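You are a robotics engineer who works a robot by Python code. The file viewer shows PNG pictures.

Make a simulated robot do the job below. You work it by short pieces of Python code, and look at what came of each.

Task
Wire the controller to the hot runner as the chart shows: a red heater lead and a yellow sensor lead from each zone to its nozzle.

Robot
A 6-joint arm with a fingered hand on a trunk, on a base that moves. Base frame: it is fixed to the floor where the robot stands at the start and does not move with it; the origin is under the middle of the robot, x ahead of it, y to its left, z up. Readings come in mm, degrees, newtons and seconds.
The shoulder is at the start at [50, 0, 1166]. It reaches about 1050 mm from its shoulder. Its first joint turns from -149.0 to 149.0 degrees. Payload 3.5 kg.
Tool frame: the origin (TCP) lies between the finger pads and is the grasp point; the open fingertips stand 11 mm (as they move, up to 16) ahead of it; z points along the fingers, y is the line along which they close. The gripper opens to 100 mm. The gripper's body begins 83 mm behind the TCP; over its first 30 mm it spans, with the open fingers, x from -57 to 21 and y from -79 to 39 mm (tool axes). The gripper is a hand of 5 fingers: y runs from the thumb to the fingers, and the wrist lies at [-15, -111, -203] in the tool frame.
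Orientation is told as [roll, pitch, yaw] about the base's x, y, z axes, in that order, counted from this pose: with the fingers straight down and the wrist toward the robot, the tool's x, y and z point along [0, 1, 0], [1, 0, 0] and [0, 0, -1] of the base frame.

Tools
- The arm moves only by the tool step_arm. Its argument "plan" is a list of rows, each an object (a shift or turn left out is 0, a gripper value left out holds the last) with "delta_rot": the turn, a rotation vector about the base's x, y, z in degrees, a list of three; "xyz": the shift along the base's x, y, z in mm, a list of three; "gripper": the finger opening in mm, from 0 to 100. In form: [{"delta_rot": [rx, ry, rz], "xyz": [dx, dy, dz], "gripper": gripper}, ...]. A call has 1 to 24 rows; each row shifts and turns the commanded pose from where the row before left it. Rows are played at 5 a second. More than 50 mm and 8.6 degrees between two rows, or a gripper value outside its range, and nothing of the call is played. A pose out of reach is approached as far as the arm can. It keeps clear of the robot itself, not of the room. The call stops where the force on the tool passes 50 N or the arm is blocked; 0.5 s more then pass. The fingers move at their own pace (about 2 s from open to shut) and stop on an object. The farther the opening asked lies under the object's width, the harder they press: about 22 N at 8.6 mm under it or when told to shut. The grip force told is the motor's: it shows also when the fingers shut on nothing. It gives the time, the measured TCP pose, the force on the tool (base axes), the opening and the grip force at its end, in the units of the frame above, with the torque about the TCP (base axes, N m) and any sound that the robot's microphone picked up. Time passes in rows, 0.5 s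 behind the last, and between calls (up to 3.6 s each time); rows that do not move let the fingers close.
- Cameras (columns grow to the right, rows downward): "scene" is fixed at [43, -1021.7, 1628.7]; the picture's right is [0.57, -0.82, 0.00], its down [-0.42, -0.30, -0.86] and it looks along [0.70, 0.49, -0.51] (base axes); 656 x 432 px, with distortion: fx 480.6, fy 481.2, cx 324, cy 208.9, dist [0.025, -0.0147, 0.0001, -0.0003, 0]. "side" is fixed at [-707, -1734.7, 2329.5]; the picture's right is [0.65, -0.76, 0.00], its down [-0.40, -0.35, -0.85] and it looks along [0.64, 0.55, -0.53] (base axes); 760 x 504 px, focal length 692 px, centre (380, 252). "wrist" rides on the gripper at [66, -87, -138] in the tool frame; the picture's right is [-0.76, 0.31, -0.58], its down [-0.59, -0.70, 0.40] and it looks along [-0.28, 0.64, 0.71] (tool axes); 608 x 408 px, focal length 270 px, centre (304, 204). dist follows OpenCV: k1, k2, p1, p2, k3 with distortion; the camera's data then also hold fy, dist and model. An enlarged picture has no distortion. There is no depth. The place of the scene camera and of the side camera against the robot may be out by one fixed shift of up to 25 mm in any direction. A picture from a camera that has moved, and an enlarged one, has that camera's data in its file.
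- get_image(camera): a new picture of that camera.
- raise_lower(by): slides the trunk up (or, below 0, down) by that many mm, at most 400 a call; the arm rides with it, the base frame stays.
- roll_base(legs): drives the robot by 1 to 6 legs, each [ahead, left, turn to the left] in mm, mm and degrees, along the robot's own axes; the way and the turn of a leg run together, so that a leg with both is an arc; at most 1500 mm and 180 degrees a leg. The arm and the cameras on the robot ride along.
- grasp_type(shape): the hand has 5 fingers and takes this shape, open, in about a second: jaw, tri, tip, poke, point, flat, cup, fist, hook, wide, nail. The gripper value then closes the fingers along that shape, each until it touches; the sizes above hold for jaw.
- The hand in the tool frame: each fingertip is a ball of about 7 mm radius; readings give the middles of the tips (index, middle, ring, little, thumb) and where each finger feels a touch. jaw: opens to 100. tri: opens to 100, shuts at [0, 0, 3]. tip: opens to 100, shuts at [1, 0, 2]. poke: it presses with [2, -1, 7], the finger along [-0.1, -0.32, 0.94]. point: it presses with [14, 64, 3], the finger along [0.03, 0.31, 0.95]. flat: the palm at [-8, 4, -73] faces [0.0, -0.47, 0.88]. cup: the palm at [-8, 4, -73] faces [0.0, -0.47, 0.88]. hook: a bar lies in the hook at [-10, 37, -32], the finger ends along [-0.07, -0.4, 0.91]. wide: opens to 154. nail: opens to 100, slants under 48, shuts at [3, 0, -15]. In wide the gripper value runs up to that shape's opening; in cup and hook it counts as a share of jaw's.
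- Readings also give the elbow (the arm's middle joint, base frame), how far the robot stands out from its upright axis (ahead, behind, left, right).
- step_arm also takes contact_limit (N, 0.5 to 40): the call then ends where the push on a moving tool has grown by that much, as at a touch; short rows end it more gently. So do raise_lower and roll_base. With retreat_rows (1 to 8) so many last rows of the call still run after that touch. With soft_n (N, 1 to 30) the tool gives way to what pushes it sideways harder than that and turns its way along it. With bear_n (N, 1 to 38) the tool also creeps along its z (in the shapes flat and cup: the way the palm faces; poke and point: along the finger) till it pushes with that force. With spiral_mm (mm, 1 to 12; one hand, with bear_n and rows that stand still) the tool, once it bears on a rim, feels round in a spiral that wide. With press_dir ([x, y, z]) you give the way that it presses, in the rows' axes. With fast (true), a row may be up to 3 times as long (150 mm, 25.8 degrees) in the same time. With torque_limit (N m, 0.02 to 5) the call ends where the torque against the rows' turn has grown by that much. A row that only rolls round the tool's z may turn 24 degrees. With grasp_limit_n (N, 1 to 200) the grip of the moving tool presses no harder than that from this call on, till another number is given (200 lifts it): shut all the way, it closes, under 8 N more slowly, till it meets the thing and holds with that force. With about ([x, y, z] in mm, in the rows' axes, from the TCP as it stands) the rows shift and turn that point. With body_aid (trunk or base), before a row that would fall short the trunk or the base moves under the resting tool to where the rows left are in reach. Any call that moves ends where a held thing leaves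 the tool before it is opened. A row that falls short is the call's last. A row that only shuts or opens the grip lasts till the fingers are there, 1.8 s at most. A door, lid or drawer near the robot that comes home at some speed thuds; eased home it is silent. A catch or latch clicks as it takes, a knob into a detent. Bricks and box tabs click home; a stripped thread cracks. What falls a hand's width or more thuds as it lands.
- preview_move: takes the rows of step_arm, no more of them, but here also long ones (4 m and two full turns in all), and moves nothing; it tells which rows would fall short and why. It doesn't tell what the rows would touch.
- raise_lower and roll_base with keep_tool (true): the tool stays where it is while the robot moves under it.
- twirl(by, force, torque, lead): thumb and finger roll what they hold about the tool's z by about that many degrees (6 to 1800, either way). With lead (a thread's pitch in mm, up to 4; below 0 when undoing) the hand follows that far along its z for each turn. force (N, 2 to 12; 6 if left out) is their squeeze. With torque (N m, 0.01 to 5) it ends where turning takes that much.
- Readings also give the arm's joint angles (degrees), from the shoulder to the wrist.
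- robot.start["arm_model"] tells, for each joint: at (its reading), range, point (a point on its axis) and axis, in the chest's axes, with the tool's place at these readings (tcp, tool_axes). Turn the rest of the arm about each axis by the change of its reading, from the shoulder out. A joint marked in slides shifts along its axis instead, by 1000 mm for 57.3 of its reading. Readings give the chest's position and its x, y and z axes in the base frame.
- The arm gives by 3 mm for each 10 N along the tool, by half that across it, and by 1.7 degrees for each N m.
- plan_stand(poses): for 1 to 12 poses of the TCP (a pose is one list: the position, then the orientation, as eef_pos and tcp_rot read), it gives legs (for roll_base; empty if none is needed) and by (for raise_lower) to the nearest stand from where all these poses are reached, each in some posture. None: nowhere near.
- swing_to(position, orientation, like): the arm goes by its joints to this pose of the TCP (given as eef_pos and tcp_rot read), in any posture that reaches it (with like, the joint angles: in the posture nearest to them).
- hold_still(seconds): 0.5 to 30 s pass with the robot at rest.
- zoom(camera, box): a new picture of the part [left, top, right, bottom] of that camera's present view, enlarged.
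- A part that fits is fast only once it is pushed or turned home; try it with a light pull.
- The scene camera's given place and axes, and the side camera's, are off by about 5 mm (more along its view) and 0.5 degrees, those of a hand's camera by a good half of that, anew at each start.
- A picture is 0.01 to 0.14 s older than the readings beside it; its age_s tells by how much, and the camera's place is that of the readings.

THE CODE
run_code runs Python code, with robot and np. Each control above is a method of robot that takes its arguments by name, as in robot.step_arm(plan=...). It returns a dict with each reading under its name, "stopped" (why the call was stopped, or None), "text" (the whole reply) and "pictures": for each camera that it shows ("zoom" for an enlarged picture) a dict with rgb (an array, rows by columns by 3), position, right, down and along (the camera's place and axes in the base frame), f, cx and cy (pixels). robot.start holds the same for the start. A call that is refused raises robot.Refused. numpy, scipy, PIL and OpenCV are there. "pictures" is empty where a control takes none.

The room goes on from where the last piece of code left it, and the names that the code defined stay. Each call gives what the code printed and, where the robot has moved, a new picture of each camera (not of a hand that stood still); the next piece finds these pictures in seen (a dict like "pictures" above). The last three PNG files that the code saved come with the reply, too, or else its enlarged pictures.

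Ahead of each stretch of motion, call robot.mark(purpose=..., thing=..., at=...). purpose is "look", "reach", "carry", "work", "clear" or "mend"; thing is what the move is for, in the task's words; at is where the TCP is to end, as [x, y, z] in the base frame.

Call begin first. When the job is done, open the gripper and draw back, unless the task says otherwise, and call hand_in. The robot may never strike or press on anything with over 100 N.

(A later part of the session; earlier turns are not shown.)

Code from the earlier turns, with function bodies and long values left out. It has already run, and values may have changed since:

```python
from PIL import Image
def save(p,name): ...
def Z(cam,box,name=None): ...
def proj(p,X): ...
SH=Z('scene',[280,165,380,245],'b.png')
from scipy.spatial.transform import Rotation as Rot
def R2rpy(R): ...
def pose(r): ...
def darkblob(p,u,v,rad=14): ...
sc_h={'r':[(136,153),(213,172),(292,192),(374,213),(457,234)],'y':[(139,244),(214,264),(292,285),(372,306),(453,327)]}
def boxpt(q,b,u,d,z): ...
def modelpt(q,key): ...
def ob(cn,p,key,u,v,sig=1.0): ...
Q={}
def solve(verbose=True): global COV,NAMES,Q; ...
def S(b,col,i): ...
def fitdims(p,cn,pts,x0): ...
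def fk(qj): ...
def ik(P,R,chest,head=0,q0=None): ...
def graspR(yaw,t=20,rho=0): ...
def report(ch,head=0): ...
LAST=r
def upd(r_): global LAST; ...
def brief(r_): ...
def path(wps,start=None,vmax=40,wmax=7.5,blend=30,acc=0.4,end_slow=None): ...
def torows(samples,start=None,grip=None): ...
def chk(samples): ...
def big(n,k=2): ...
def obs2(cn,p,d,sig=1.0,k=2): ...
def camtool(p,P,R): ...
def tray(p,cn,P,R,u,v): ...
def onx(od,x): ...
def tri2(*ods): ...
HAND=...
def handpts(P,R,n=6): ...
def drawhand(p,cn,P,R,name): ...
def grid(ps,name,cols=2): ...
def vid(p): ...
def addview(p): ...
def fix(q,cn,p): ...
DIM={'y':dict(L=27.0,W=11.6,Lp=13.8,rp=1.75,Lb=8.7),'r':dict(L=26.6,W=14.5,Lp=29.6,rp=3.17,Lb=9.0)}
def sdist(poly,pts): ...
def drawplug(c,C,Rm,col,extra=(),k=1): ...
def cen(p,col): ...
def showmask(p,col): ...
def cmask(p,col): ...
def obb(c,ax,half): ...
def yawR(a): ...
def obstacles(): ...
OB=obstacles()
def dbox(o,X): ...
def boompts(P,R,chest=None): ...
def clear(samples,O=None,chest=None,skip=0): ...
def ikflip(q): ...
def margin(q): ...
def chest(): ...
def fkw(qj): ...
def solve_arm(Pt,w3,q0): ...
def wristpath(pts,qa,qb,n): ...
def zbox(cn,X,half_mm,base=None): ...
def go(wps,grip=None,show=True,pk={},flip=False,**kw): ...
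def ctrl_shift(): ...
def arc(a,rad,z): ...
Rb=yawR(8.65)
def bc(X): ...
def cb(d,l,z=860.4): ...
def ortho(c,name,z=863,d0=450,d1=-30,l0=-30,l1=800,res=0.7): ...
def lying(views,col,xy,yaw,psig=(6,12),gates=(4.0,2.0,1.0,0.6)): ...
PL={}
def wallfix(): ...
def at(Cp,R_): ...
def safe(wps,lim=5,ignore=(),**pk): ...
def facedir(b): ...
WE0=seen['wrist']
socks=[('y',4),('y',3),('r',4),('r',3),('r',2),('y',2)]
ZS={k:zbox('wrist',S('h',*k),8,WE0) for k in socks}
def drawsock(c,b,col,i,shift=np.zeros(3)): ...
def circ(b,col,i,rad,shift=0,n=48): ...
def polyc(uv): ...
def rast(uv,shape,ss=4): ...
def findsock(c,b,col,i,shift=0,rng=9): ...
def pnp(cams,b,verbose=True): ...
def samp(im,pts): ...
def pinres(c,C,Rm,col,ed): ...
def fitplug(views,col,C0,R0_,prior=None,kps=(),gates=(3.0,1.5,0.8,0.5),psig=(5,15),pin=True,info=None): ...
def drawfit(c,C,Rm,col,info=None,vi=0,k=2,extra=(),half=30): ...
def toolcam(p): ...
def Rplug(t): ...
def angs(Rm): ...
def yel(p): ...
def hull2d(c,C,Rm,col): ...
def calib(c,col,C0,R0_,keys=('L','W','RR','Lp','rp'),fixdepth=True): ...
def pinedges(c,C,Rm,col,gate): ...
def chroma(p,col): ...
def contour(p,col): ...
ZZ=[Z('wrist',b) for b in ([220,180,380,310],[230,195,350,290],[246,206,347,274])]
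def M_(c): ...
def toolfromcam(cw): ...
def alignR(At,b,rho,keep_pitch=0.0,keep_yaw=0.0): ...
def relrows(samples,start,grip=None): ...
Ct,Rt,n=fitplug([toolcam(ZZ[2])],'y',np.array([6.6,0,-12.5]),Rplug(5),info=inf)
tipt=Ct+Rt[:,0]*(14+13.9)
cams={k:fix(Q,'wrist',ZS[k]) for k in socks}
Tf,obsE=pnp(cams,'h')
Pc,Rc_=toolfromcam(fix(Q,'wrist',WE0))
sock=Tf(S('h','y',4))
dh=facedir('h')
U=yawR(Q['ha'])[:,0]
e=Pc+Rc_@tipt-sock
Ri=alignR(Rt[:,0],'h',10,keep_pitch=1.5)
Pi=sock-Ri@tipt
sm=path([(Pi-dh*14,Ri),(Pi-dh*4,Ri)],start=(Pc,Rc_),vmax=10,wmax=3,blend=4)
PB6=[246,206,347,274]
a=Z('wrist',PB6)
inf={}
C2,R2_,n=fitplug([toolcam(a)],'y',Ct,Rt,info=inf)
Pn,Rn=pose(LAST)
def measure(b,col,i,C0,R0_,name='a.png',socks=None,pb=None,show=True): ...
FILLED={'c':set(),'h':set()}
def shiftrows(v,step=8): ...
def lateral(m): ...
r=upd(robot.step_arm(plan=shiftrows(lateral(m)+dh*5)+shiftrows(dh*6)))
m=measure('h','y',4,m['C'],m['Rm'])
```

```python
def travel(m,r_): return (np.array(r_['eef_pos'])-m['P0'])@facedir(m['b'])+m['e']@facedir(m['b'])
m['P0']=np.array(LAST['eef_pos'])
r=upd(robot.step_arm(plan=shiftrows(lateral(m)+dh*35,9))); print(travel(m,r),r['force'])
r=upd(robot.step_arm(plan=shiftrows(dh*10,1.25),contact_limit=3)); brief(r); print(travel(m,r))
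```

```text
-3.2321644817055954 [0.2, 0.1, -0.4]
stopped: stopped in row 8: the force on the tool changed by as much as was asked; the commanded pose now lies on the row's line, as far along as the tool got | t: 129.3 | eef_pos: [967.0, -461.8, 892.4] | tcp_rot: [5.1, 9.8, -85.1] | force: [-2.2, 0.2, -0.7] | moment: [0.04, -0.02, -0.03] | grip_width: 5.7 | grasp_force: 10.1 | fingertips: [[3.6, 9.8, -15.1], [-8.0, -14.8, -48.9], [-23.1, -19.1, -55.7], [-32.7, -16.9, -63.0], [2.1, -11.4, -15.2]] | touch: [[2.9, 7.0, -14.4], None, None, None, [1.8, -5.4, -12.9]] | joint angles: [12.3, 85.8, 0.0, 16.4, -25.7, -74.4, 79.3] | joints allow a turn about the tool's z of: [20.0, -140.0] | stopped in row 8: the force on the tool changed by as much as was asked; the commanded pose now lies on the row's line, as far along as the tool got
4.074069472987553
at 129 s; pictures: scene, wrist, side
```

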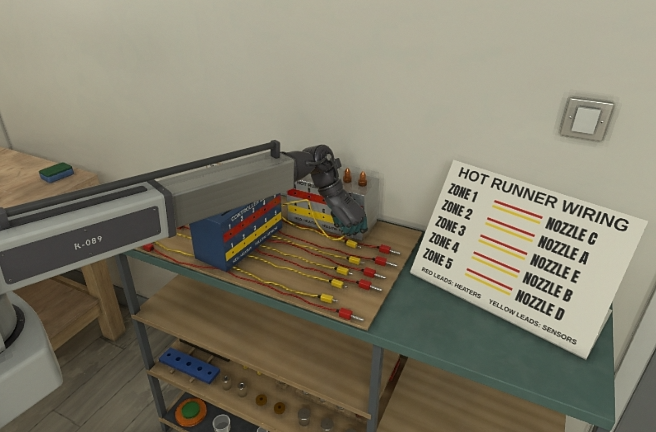

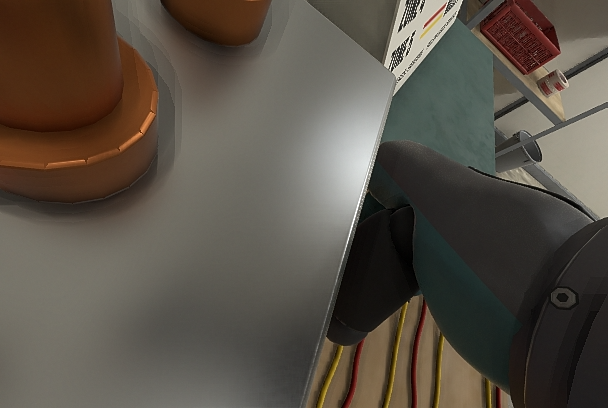

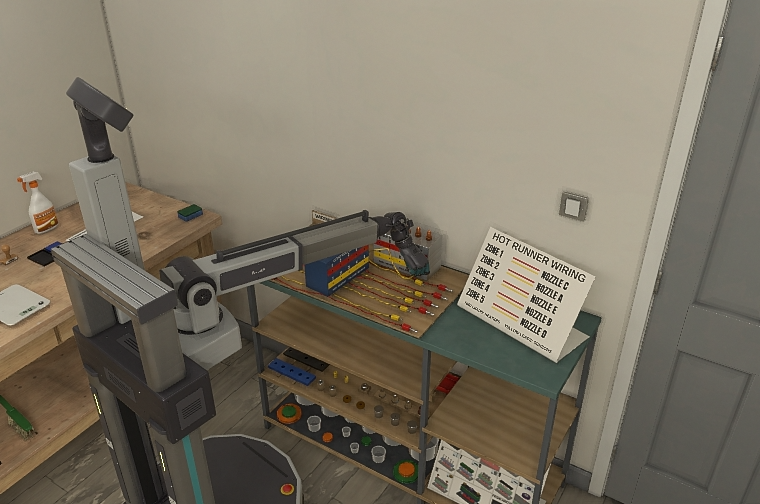

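```python
robot.mark(purpose='work',thing='press yellow sensor lead 5 home in nozzle E',at=[977,-460,892])
for k in range(9):
    r=upd(robot.step_arm(plan=shiftrows(dh*2,2))); F=np.array(r['force'])
    print(round(travel(m,r),1),'F along,right,up',np.round([F@dh,F@U,F[2]],1),r['moment'],r.get('touch'),r['stopped'],r.get('sound'))
    if r['stopped'] or -F@dh>13 or travel(m,r)>16: break
print(r['text'][-300:])
Z('scene',[300,190,390,270],'a.png')
```

```text
4.9 F along,right,up [-3.6 -0.4 -0.5] [0.02, -0.03, -0.05] [[2.5, 6.3, -14.1], None, None, None, [0.4, -5.7, -13.3]] None None
6.2 F along,right,up [-2.9 -0.   0.6] [0.04, 0.0, 0.0] [[3.4, 7.2, -14.8], None, None, None, [1.9, -6.1, -14.2]] None None
7.4 F along,right,up [-6.5  2.2 -0.4] [0.02, -0.05, -0.04] [[2.5, 6.5, -15.4], None, None, None, [1.2, -6.6, -13.7]] None None
9.5 F along,right,up [-7.2  0.7  0.4] [0.04, -0.1, -0.06] [[2.9, 7.2, -13.9], None, None, None, [0.9, -5.9, -13.5]] None None
11.5 F along,right,up [-10.1   0.3  -0.7] [0.02, -0.09, -0.05] [[3.0, 7.3, -13.8], None, None, None, [0.0, -5.3, -14.1]] None None
13.5 F along,right,up [-8.2  1.9 -0.2] [0.03, -0.1, -0.08] [[3.5, 8.1, -14.2], None, None, None, [0.3, -5.2, -13.0]] None None
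14.6 F along,right,up [-9.5  0.1 -0.5] [0.03, -0.13, -0.05] [[2.7, 7.7, -14.1], None, None, None, [1.5, -4.7, -14.0]] None None
16.2 F along,right,up [-9.6  0.6 -0.7] [0.02, -0.1, -0.09] [[2.5, 7.5, -15.0], None, None, None, [1.5, -5.1, -14.0]] None None
ints allow a turn about the tool's z of: [20.0, -130.0]
trunk travel left (down, up): [-661.0, 49.0]
robot x, y, heading: [131.7, -224.8, -0.4]
stands out: [911.0, 351.0, 310.0, 312.0]
chest position: [131.7, -227.0, 1164.6]
chest axes: [[1.0, -0.0004, 0.001], [0.0004, 1.0, 0.0], [-0.001, 0.0, 1.0]]
at 133 s; pictures: scene, wrist, side, a.png
```

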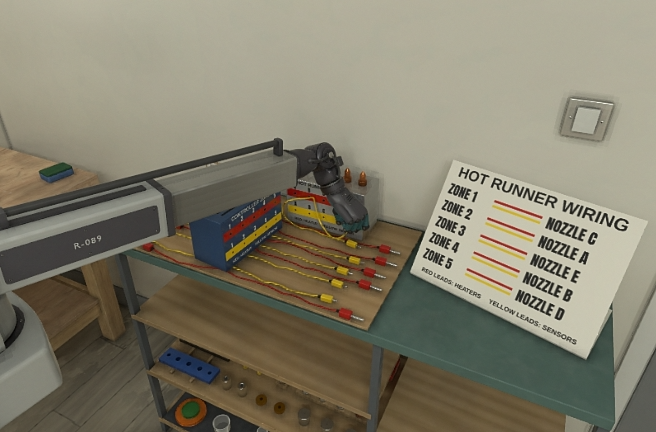

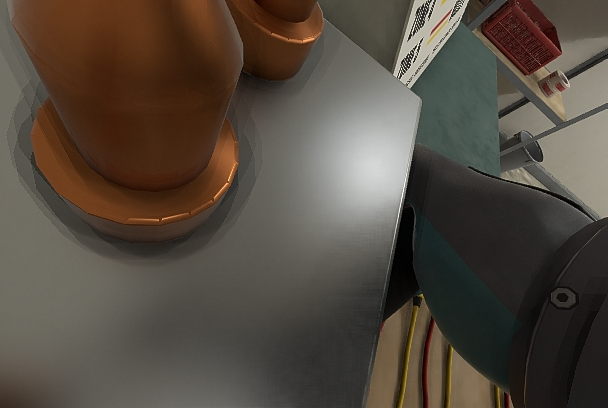

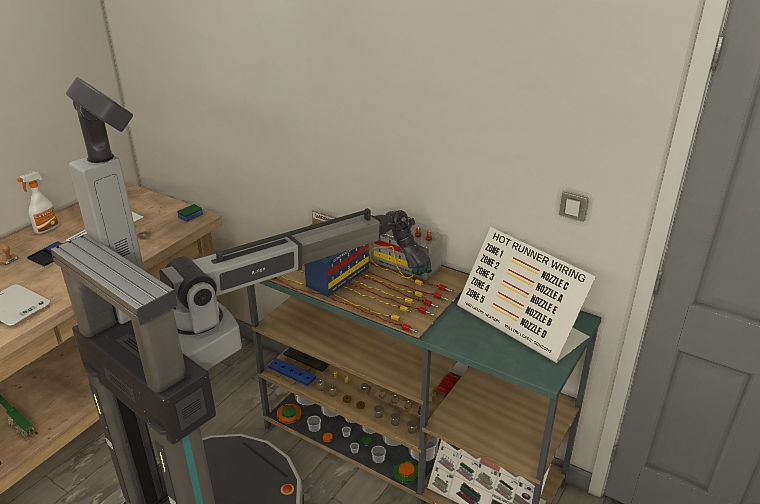

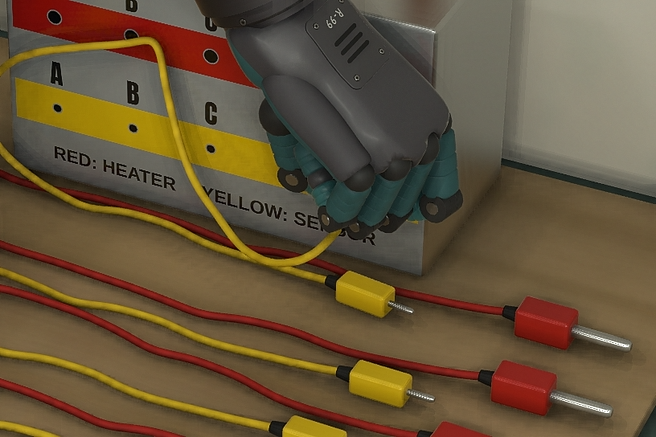

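```python
p=Z('scene',[280,165,380,245]); 
for k in 'ry':
    for i in (0,1,2):
        try:
            u,v,_=darkblob(p,*sc_h[k][i][:2]); print(k,i,round(u-sc_h[k][i][0],2),round(v-sc_h[k][i][1],2))
        except Exception as e: print(k,i,None)
Image.fromarray(((np.asarray(p['rgb']).astype(float)+np.asarray(SH['rgb']))/2).astype(np.uint8)).resize((1312,874),Image.LANCZOS).save('a.png')
print(LAST['fingertips'])
```

```text
r 0 0.23 0.49
r 1 -0.5 -1.34
r 2 0.42 0.4
y 0 0.21 0.46
y 1 0.29 0.5
y 2 0.36 0.44
[[3.9, 11.0, -14.8], [-8.0, -14.8, -48.9], [-23.1, -19.1, -55.7], [-32.7, -16.9, -63.0], [1.9, -11.1, -16.4]]
at 133 s; pictures: a.png
```

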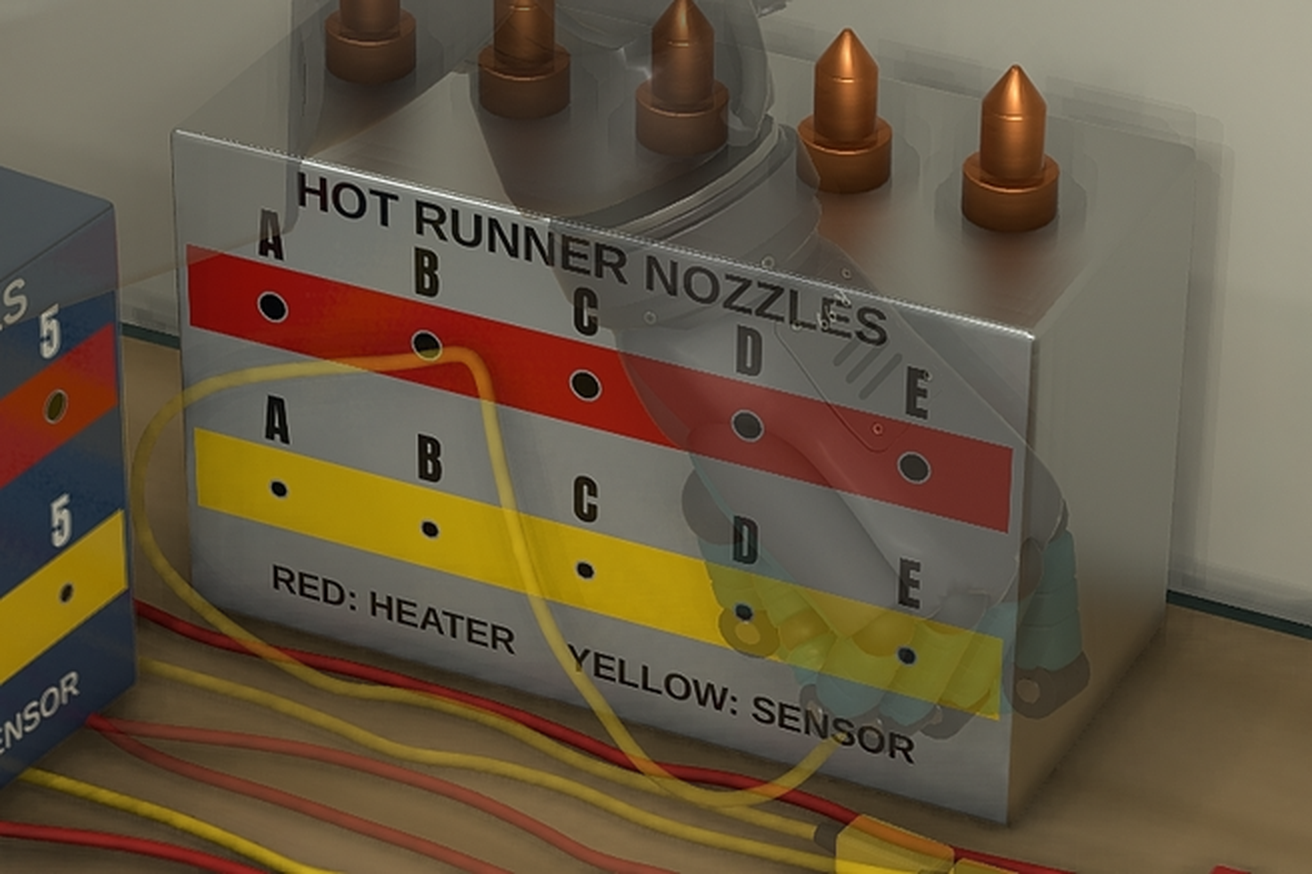

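```python
r=upd(robot.step_arm(plan=[{'gripper':0},{},{}],grasp_limit_n=18)); print(r['grasp_force'],r['force'],r.get('touch'))
for k in range(3):
    r=upd(robot.step_arm(plan=shiftrows(dh*2,2))); F=np.array(r['force'])
    print(round(travel(m,r),1),'F along,right,up',np.round([F@dh,F@U,F[2]],1),r['grasp_force'],r.get('touch'),r['stopped'],[k for k in r if 'sound' in k or 'heard' in k])
    if r['stopped'] or -F@dh>14: break
```

```text
17.8 [-8.3, -2.9, -1.6] [[2.9, 6.5, -12.4], None, None, None, [1.5, -5.9, -13.2]]
19.8 F along,right,up [-11.4   1.6   0.3] 18.5 [[1.4, 6.7, -11.8], None, None, None, [0.4, -4.7, -12.7]] None []
20.2 F along,right,up [-11.3   0.8  -0.9] 17.8 [[1.7, 7.7, -13.0], None, None, None, [-0.3, -6.3, -13.4]] None []
22.6 F along,right,up [-14.5   0.5  -1.8] 17.8 [[1.7, 6.9, -13.5], None, None, None, [-0.3, -5.3, -12.3]] None ['heard']
at 136 s; pictures: scene, wrist, side
```

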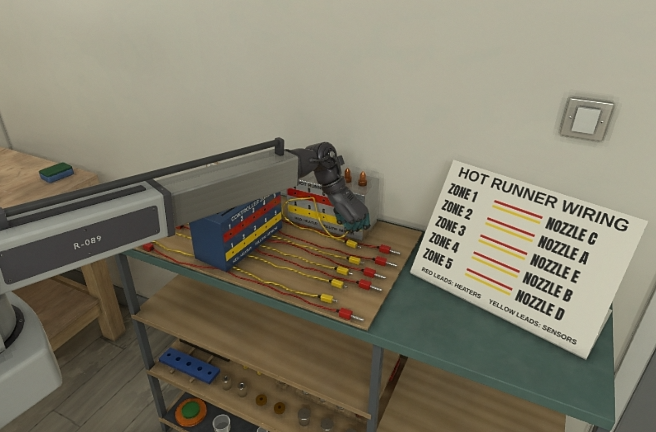

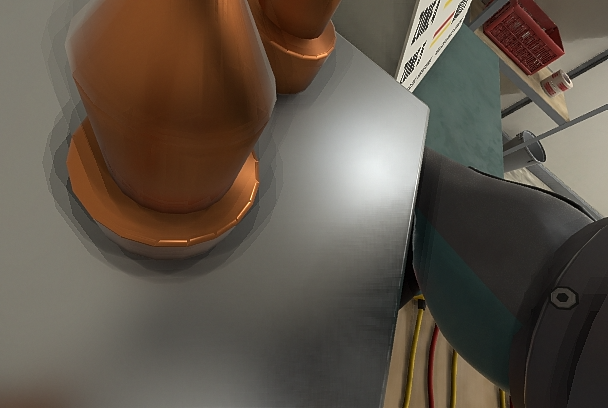

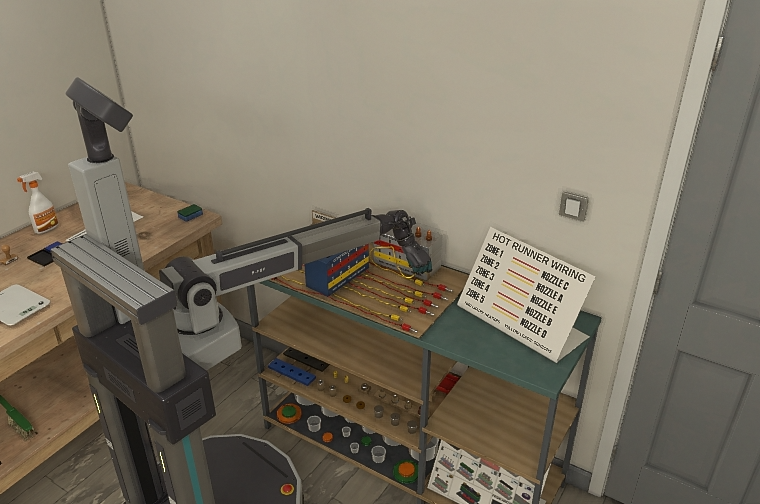

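```python
print(LAST['heard'],LAST['fingertips'],LAST['moment'])
p=Z('scene',[280,165,380,245]); 
for k in 'ry':
    for i in (0,2):
        u,v,_=darkblob(p,*sc_h[k][i][:2]); print(k,i,round(u-sc_h[k][i][0],2),round(v-sc_h[k][i][1],2))
Z('scene',[325,200,385,255],'a.png'); Z('side',[385,240,445,290],'b.png')
```

```text
snap [[3.7, 9.2, -14.6], [-7.6, -16.0, -49.5], [-23.1, -19.1, -55.7], [-32.7, -16.9, -63.0], [1.3, -11.2, -15.7]] [0.08, -0.53, 0.02]
r 0 0.35 0.48
r 2 0.57 0.32
y 0 0.33 0.47
y 2 0.53 0.39
at 136 s; pictures: a.png, b.png
```

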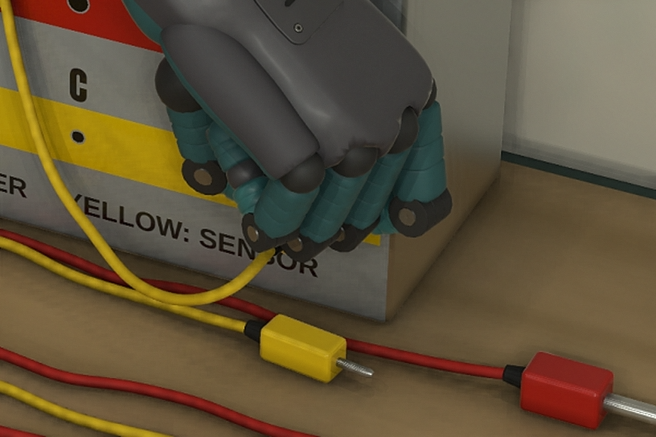

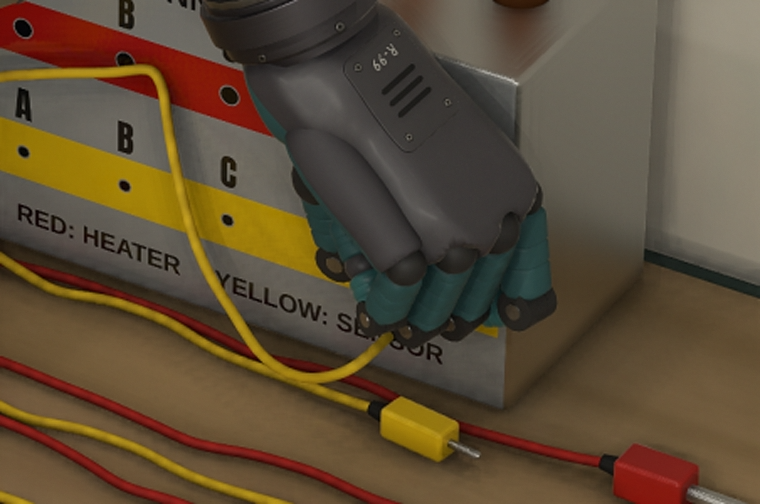

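```python
for k in range(5):
    r=upd(robot.step_arm(plan=shiftrows(-dh*(4 if k==0 else 1.5),2))); F=np.array(r['force']); print(round(travel(m,r),1),round(F@dh,1),r.get('heard'))
    if F@dh>2.0: break
robot.mark(purpose='clear',thing='yellow sensor lead 5 in nozzle E',at=[930,-465,960])
r=upd(robot.step_arm(plan=[{'gripper':22}])); brief(r)
Pn,Rn=pose(LAST)
wps=[(Pn-dh*10+[0,0,8],Rn),(Pn-dh*35+[0,0,35],Rn),(Pn-dh*55+[0,0,70],graspR(12,13,3))]
r=go(wps,pk=dict(vmax=20,blend=8))
Z('wrist',[100,130,400,350],'a.png'); Z('scene',[280,165,400,275],'b.png')
```

```text
21.9 -7.2 None
21.5 -3.9 None
20.2 -1.4 None
19.1 3.6 None
stopped: None | t: 139.9 | eef_pos: [981.8, -458.6, 891.9] | tcp_rot: [5.2, 9.7, -84.9] | force: [0.2, -1.0, -0.2] | mean force: [0.83, -0.47, 0.08] | moment: [0.02, 0.0, -0.01] | grip_width: 23.5 | grasp_force: 0.1 | fingertips: [[3.4, 19.0, -14.3], [-8.4, -12.4, -35.8], [-23.9, -16.9, -42.1], [-32.7, -16.8, -50.5], [3.0, -19.5, -14.9]] | joint angles: [11.9, 85.8, 0.0, 17.1, -25.6, -74.5, 79.6] | joints allow a turn about the tool's z of: [20.0, -130.0]
stopped: None | t: 142.3 | eef_pos: [926.0, -466.6, 961.0] | tcp_rot: [12.9, 3.0, -78.2] | force: [-0.3, 0.3, 0.6] | moment: [-0.01, -0.02, -0.02] | grip_width: 21.8 | grasp_force: 0.1 | fingertips: [[2.8, 18.1, -13.9], [-8.2, -12.0, -32.7], [-24.0, -16.7, -40.6], [-33.2, -15.5, -49.2], [3.5, -18.6, -14.8]] | joint angles: [12.9, 89.7, 0.0, 11.6, -28.3, -66.3, 75.9] | joints allow a turn about the tool's z of: [70.0, -170.0]
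at 142 s; pictures: scene, wrist, side, a.png, b.png
```

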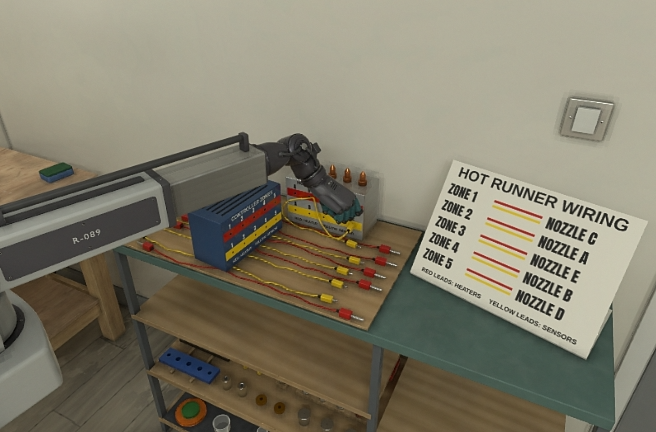

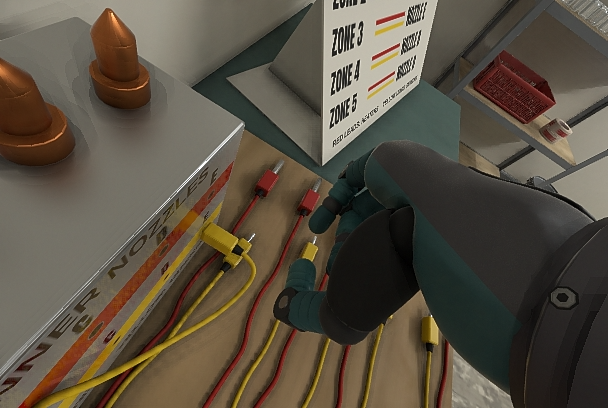

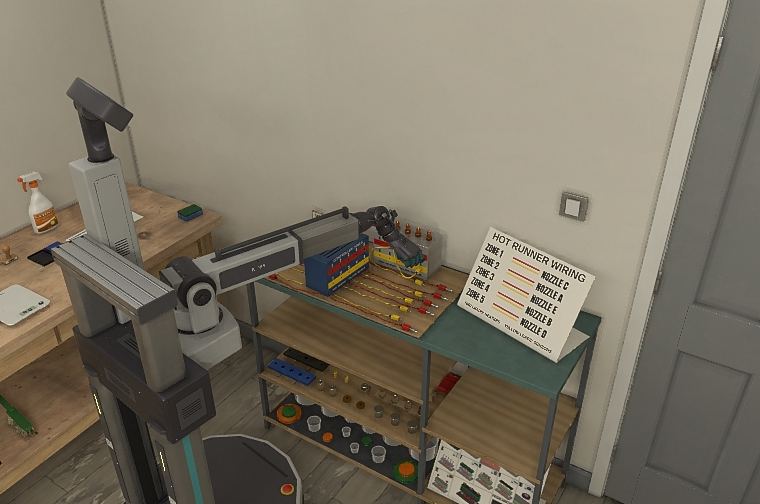

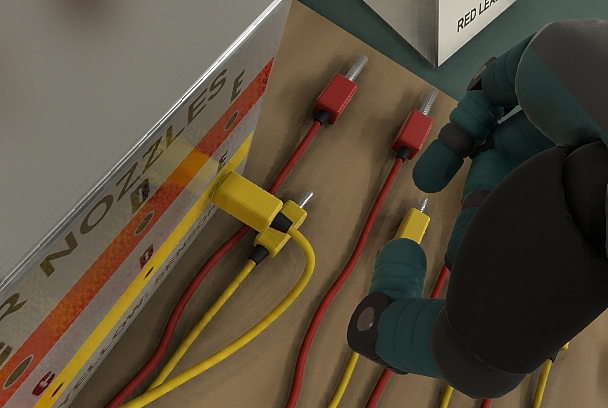

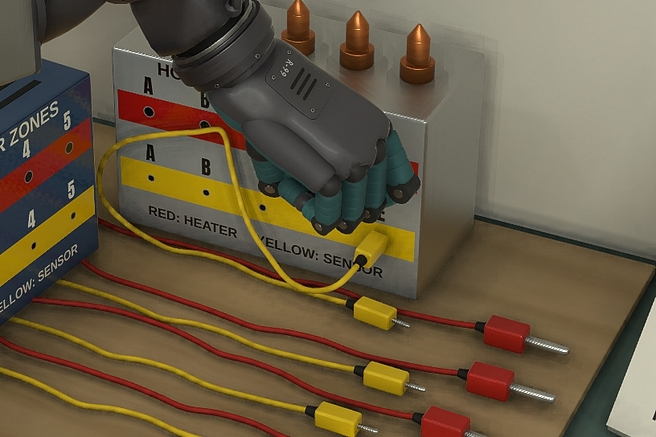

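```python
FILLED['h'].add(('y',4)); ZB=860.1
def handmodel(op,curl=False):
    h=op/2+7
    Hn=list(HAND)
    Hn[0]=((2.5,-h,-14.5),(1,-h-27,-26),6.5); Hn[1]=((-1,-h-27,-26),(-1,-h-22,-50),9.5); Hn[2]=((-1,-h-22,-50),(0,-35,-95),15)
    Hn[3]=((3.3,h,-14.3),(5,h+22,-44),6.5); Hn[4]=((5,h+22,-44),(6,24,-80),9)
    zs=(-48,-55,-62) if curl else (-32,-41,-49)
    for i,(x0,y0),pip,z_ in ((5,(-8.5,-12),(-11,25,-37),zs[0]),(7,(-24,-17),(-29,24,-38),zs[1]),(9,(-33,-16),(-46,18,-41.5),zs[2])):
        Hn[i]=((x0,y0,z_),pip,8); Hn[i+1]=(pip,HAND[i+1][1],9.5)
    return Hn
def sethand(op,curl=False): HAND[:]=handmodel(op,curl)
def plugobb(C,yaw,col,pin=True):
    d=DIM[col]; A=yawR(yaw); o={'':obb(C,A,[d['L']/2,d['W']/2,d['W']/2]),'b':obb(C-A[:,0]*18.5,A,[4.5,4.3,4.3])}
    if pin: o['p']=obb(C+A[:,0]*(14+d['Lp']/2),A,[d['Lp']/2,d['rp'],d['rp']])
    return o
def world(skip=None):
    O=dict(OB)
    for nm,(C,yw) in PL.items():
        if nm!=skip:
            C=np.array([C[0],C[1],ZB+DIM[nm[1]]['W']/2])
            for k,o in plugobb(C,yw,nm[1]).items(): O[nm+k]=o
    for b in 'ch':
        for col,i in FILLED[b]:
            for k,o in plugobb(S(b,col,i)-facedir(b)*14,Q[b+'a']+90,col,False).items(): O[f'{b}{col}{i}{k}']=o
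    return O
del PL['Ly5']
OB['board']=obb(cb(205,600,ZB-17.5),Rb,[215,610,17.5])
def graspose(nm,t,rho,back=1.0):
    C,yw=PL[nm]; col=nm[1]; R_=graspR(yw,t,rho); X=np.array([C[0],C[1],ZB+max(DIM[col]['W']/2,6.6+abs(np.sin(np.radians(rho)))*17)])-yawR(yw)[:,0]*back
    return X-R_@np.array([2.9,0,-14.4]),R_
def pickscan(nm,op,ts=(10,12,14,16),rhos=(-8,0,5,10)):
    sethand(op); O=world(nm); del O['board']
    for t in ts:
        print(t,[(rho,min([(v[0],k,v[2]) for k,v in clear([graspose(nm,t,rho)],O).items()]+[(99,'',0)])) for rho in rhos])
pickscan('Lr5',24)
```

```text
10 [(-8, (-0.2, 'Lr4', 1)), (0, (1.2, 'Lr4', 1)), (5, (3.8, 'Lr4', 1)), (10, (8.2, 'Lr4', 1))]
12 [(-8, (-0.2, 'Lr4', 1)), (0, (1.1, 'Lr4', 1)), (5, (3.7, 'Lr4', 1)), (10, (8.0, 'Lr4', 1))]
14 [(-8, (-0.2, 'Lr4', 1)), (0, (1.0, 'Lr4', 1)), (5, (3.5, 'Lr4', 1)), (10, (7.8, 'Lr4', 1))]
16 [(-8, (-0.2, 'Lr4', 1)), (0, (1.0, 'Lr4', 1)), (5, (3.3, 'Lr4', 1)), (10, (7.6, 'Lr4', 1))]
at 142 s; pictures: none, as the robot has not moved
```

```python
def safe(wps,lim=5,ignore=(),O=None,start=None,**pk):
    sm=path(wps,start=start,**pk); bad=chk(sm); cl=clear(sm[1:] if len(sm)>1 else sm,O or world()); 
    cl={k:v for k,v in cl.items() if v[0]<15}; print('rows',len(sm),bad,cl)
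    assert not bad and all(v[0]>lim for k,v in cl.items() if not any(k.startswith(g) for g in ignore))
def look_lying(nm,name='a.png',scene=True):
    col=nm[1]; C,yw=PL[nm]; C=np.array([C[0],C[1],ZB+DIM[col]['W']/2])
    cw=fix(Q,'wrist',zbox('wrist',C+yawR(yw)[:,0]*5,26)); inf={}
    pr=lambda C_,Rm:[(C_[2]-C[2])/0.1,Rm[2,0]/0.002,Rm[2,1]/0.002]
    C2,Rm,n=fitplug([cw],col,C,yawR(yw),prior=pr,psig=(4,8),info=inf,gates=(4,2.5,1.5,0.8,0.5)); y2=np.degrees(np.arctan2(Rm[1,0],Rm[0,0]))
    print(nm,'was',C[:2],round(yw,1),'now',C2[:2],round(y2,1),n,round(inf['cost'],1))
    Image.fromarray(drawfit(cw,C2,Rm,col,inf,k=1,half=38)).save(name)
    return C2,y2
robot.mark(purpose='reach',thing='red heater lead 5, left plug',at=[912,10,855])
sethand(24)
Pg,Rg=graspose('Lr5',14,3)
wps=[([920,-420,1040],graspR(25,13)),([915,-190,1055],graspR(70,13)),(Pg+[0,-5,110],Rg),(Pg+[0,0,22],Rg)]
safe(wps,vmax=40,blend=30)
r=go(wps,grip=24,pk=dict(vmax=40,blend=30))
Cy=look_lying('Lr5')
```

```text
rows 18 [] {'Lr5': (10.5, 16, 3)}
stopped: None | t: 147.1 | eef_pos: [911.7, 8.3, 874.2] | tcp_rot: [13.8, 3.0, 8.5] | force: [0.4, 0.1, 0.5] | moment: [-0.04, 0.0, 0.02] | grip_width: 23.6 | grasp_force: 0.1 | fingertips: [[3.6, 19.4, -13.9], [-8.2, -12.0, -32.7], [-24.0, -16.7, -40.6], [-33.2, -15.5, -49.2], [3.2, -19.4, -15.4]] | joint angles: [-13.7, 82.1, 0.0, 10.6, 11.0, -47.1, 5.2] | joints allow a turn about the tool's z of: [110.0, -100.0]
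Lr5 was [911.8   9.9] 98.7 now [914.9  10.3] 98.8 [(439, 20)] 33.7
at 147 s; pictures: scene, wrist, side, a.png
```

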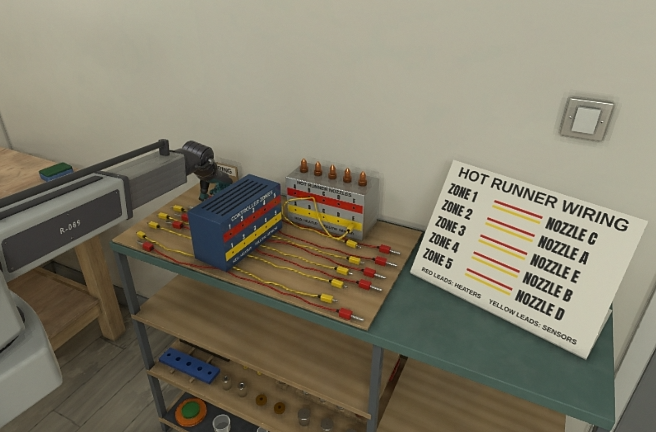

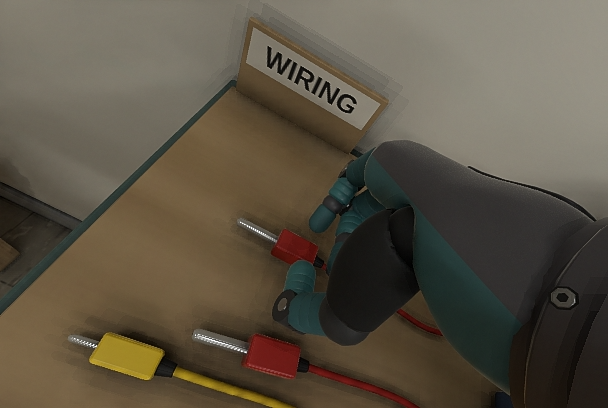

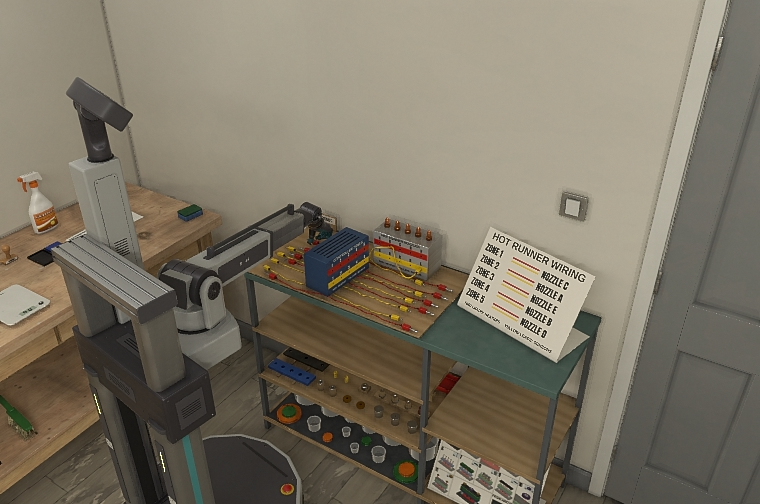

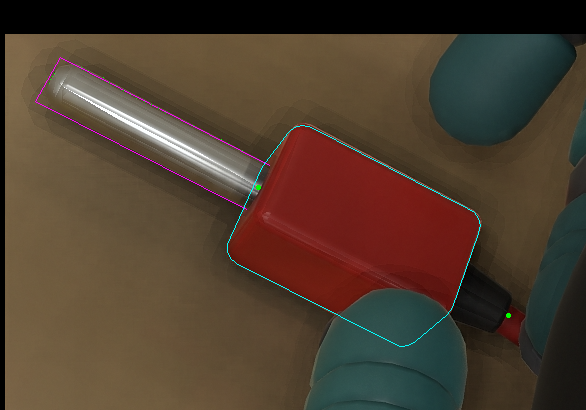

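```python
def campose():
    w0=robot.get_image(camera='wrist')['pictures']['wrist']; Pc,Rc=toolfromcam(fix(Q,'wrist',w0)); Pn,Rn=pose(LAST)
    return Pc,Rc,Pn,Rn
PL['Lr5']=Cy
Pg,Rg=graspose('Lr5',14,3)
Pc,Rc,Pn,Rn=campose(); print(Pc,Pn)
sm=path([(Pg,Rg)],start=(Pc,Rc),vmax=9); r=upd(robot.step_arm(plan=torows(sm,start=(Pc,Rc)))); brief(r)
WR0=Z('wrist',[222,190,342,271]); PR0=campose()
r=upd(robot.step_arm(plan=[{'gripper':0},{'gripper':0},{},{},{}],grasp_limit_n=18)); brief(r)
WR1=Z('wrist',[222,190,342,271])
robot.mark(purpose='carry',thing='red heater lead 5 to nozzle E',at=[960,-465,945])
r=upd(robot.step_arm(plan=[{'xyz':[0,0,6]},{'xyz':[0,-2,8]},{'xyz':[1,-5,14]},{'xyz':[2,-10,20]},{'xyz':[2,-10,15]}])); brief(r)
WR2=Z('wrist',[222,190,342,271]); grid([WR0,WR1,WR2],'a.png',cols=3)
Pa=(PR0[0]+PR0[2])/2; Ra=PR0[1]
C0_=Ra.T@(np.array([*Cy[0][:2],ZB+8])-Pa); R0_=Ra.T@(yawR(Cy[1])@np.diag([1,-1,-1])); keep=dict(DIM['r'])
calib(toolcam(WR0),'r',C0_,R0_,keys=('L','W','RR','Lp')); DIM['r'].update(keep)
for p_ in (WR0,WR1,WR2):
    inf={}; C,Rm,n=fitplug([toolcam(p_)],'r',C0_,R0_,info=inf); print(C,angs(Rm),n,round(inf['cost'],1))
```

```text
[911.9   7.3 875.2] [911.7   8.3 874.2]
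stopped: None | t: 148.3 | eef_pos: [912.7, 10.2, 854.2] | tcp_rot: [13.7, 3.1, 9.0] | force: [0.1, 0.1, -0.6] | moment: [-0.01, -0.04, -0.01] | grip_width: 23.6 | grasp_force: 0.0 | fingertips: [[3.6, 19.4, -13.9], [-8.2, -12.0, -32.7], [-24.0, -16.7, -40.6], [-33.2, -15.5, -49.2], [3.2, -19.4, -15.4]] | joint angles: [-13.9, 80.4, 0.0, 10.9, 11.6, -45.6, 4.3] | joints allow a turn about the tool's z of: [100.0, -100.0]
stopped: None | t: 150.2 | eef_pos: [913.1, 10.6, 854.4] | tcp_rot: [14.1, 3.0, 9.0] | force: [0.4, 0.0, 0.7] | mean force: [0.13, 0.17, 0.25] | moment: [0.0, -0.02, 0.0] | grip_width: 9.0 | grasp_force: 18.1 | fingertips: [[4.6, 11.8, -15.0], [-7.8, -16.6, -44.7], [-23.1, -20.3, -51.0], [-31.9, -17.8, -61.1], [3.0, -13.3, -15.0]] | touch: [[3.5, 8.6, -14.8], None, None, None, [2.0, -9.1, -14.1]] | joint angles: [-13.8, 80.4, 0.0, 10.9, 12.0, -45.4, 4.1] | joints allow a turn about the tool's z of: [100.0, -100.0]
stopped: None | t: 151.7 | eef_pos: [919.6, -16.1, 918.8] | tcp_rot: [14.1, 3.0, 9.0] | force: [0.1, -1.0, -0.1] | moment: [-0.01, 0.01, -0.02] | grip_width: 8.9 | grasp_force: 18.2 | fingertips: [[4.6, 11.8, -15.0], [-7.4, -15.9, -48.6], [-23.3, -19.4, -53.5], [-31.3, -16.9, -63.2], [3.0, -13.3, -15.0]] | touch: [[3.5, 8.0, -14.2], None, None, None, [3.2, -8.6, -14.3]] | joint angles: [-11.4, 85.8, 0.0, 10.5, 12.8, -51.2, 2.4] | joints allow a turn about the tool's z of: [110.0, -100.0]
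{'L': 27.59, 'W': 15.73, 'RR': 1.9, 'Lp': 29.43} [  3.8   0.2 -12.6] [13.8  0.4 -3.1] 567 33 0.62
[  3.4   0.7 -11.9] [13.6  0.3 -1.2] [(571, 30)] 40.0
[  4.2  -0.8 -12.2] [13.9 -2.9 -4.7] [(479, 17)] 26.7
[  2.8   0.2 -10.8] [20.   2.9 -1.6] [(500, 37)] 74.5
at 152 s; pictures: scene, wrist, side, a.png
```

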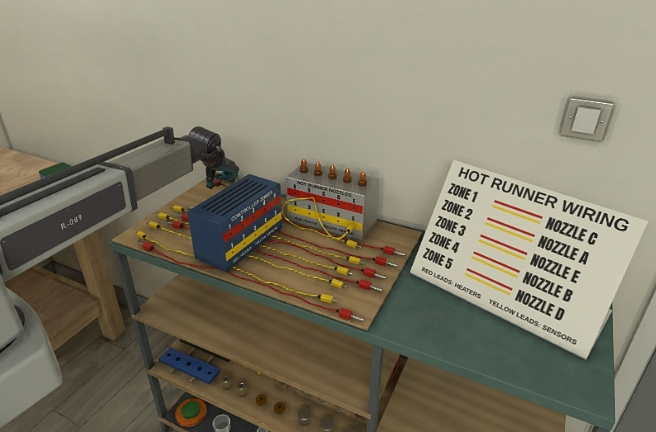

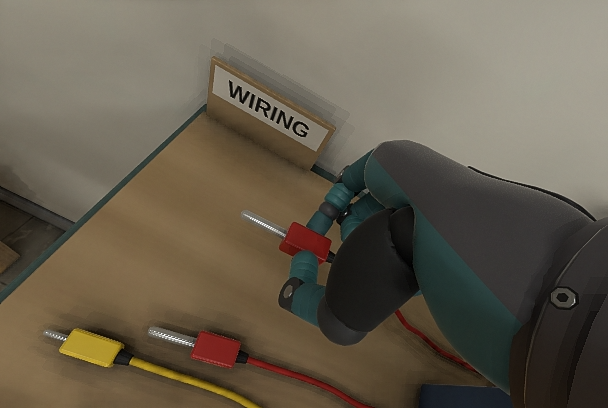

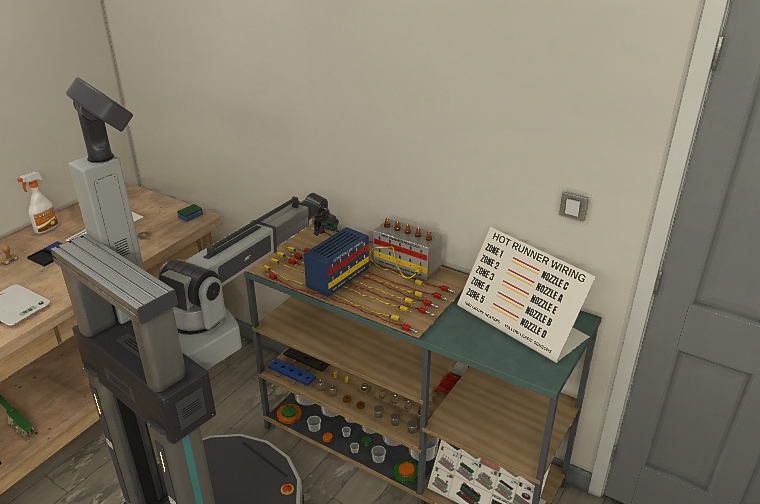

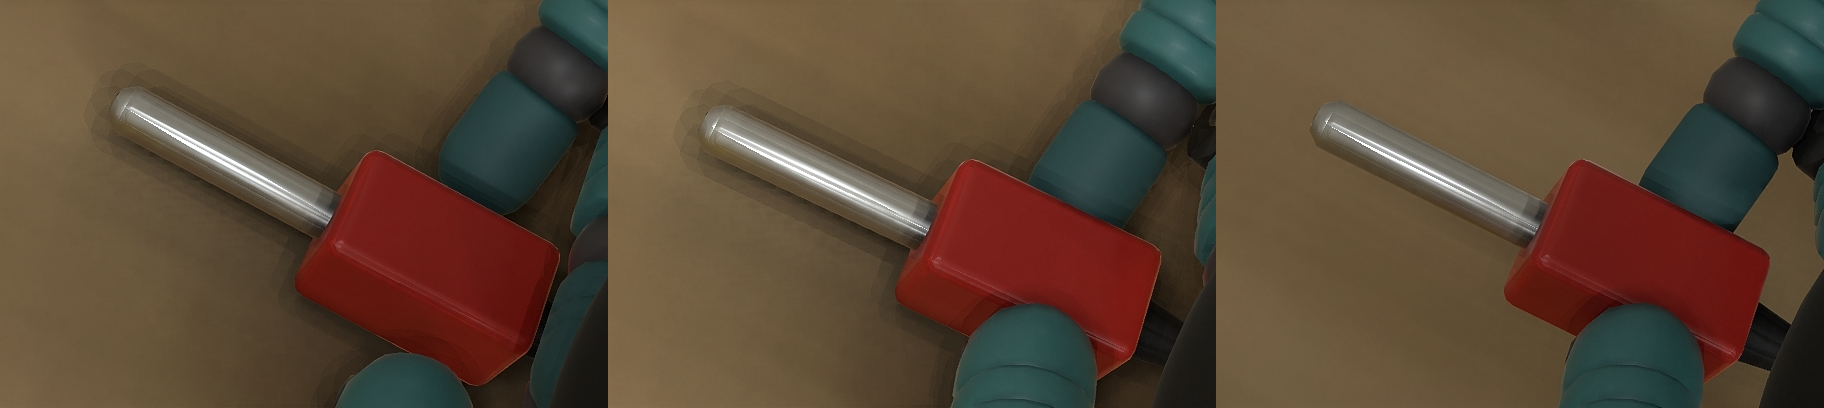

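```python
_pe=pinedges
def pinedges(c,C,Rm,col,gate):
    ed=_pe(c,C,Rm,col,gate); A=Rm[:,0]; N=np.cross(A,C-c['position']); up=1 if (N@c['down'])<0 else -1
    return [e for e in ed if e[0]!=-up]
DIM['r'].update(RR=2.15)
for p_ in (WR0,WR1,WR2):
    inf={}; Cr,Rr_,n=fitplug([toolcam(p_)],'r',C0_,R0_,info=inf); print(Cr,angs(Rr_),n,round(inf['cost'],1))
del PL['Lr5']; sethand(10,True)
Ri=alignR(Rr_[:,0],'h',0); tipr=Cr+Rr_[:,0]*43.9
Pi=S('h','r',4)+[1.5,1.5,0]-Ri@tipr
wps=[at([935,-90,1030],graspR(80,14)),at([945,-200,1050],graspR(62,14)),at([930,-340,1050],graspR(40,14)),at([905,-470,1020],graspR(14,14)),(Pi-dh*35+[0,0,20],Ri),(Pi-dh*26,Ri)]
print(chk([(Pi+dh*38,Ri)]),clear([(Pi+dh*30,Ri)],world()))
safe(wps,vmax=32,blend=20)
r=go(wps,pk=dict(vmax=32,blend=20))
m=measure('h','r',4,Cr,Rr_); Z('scene',[250,150,410,290],'b.png')
```

```text
[  3.    1.3 -11.1] [13.4  0.2 -2.1] [(572, 25)] 31.5
[  3.9  -0.2 -11.4] [13.5 -3.2 -5.3] [(480, 12)] 18.5
[  2.7   0.4 -10.3] [19.9  2.9 -3.2] [(504, 27)] 75.4
[] {'h': (1.7, 0, 3)}
rows 20 [] {}
stopped: None | t: 156.9 | eef_pos: [927.4, -470.8, 946.6] | tcp_rot: [19.9, -0.1, -78.2] | force: [0.6, -0.3, -0.3] | moment: [-0.01, 0.0, -0.03] | grip_width: 9.0 | grasp_force: 17.5 | fingertips: [[6.9, 11.5, -14.2], [-7.4, -15.9, -48.6], [-22.4, -19.8, -54.9], [-32.4, -16.8, -63.2], [4.3, -13.2, -15.5]] | touch: [[5.7, 8.0, -14.7], None, None, None, [4.6, -8.3, -14.2]] | joint angles: [13.3, 87.1, 0.0, 10.3, -30.8, -57.3, 81.6] | joints allow a turn about the tool's z of: [90.0, -190.0]
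shift [0.46, -0.27, -1.77, -0.07, -0.04, 0.15] {('y', 2): (0.83, [-0.2, 0.2]), ('y', 3): (0.79, [0.4, -0.1]), ('r', 2): (0.66, [-0.2, -0.3]), ('r', 3): (0.49, [0.1, 0.2]), ('r', 4): (0.55, [-0.0, 0.1])}
plug [  3.7   1.  -10.1] [15.7  8.5 -2.5] [(472, 28)] cost 66.0 | tip [45.5  7.3  1.8] | tip-socket along,right,up [-24.72, 4.96, 2.26] axis right,up deg [5.1 4.1]
at 157 s; pictures: scene, wrist, side, a.png, b.png
```

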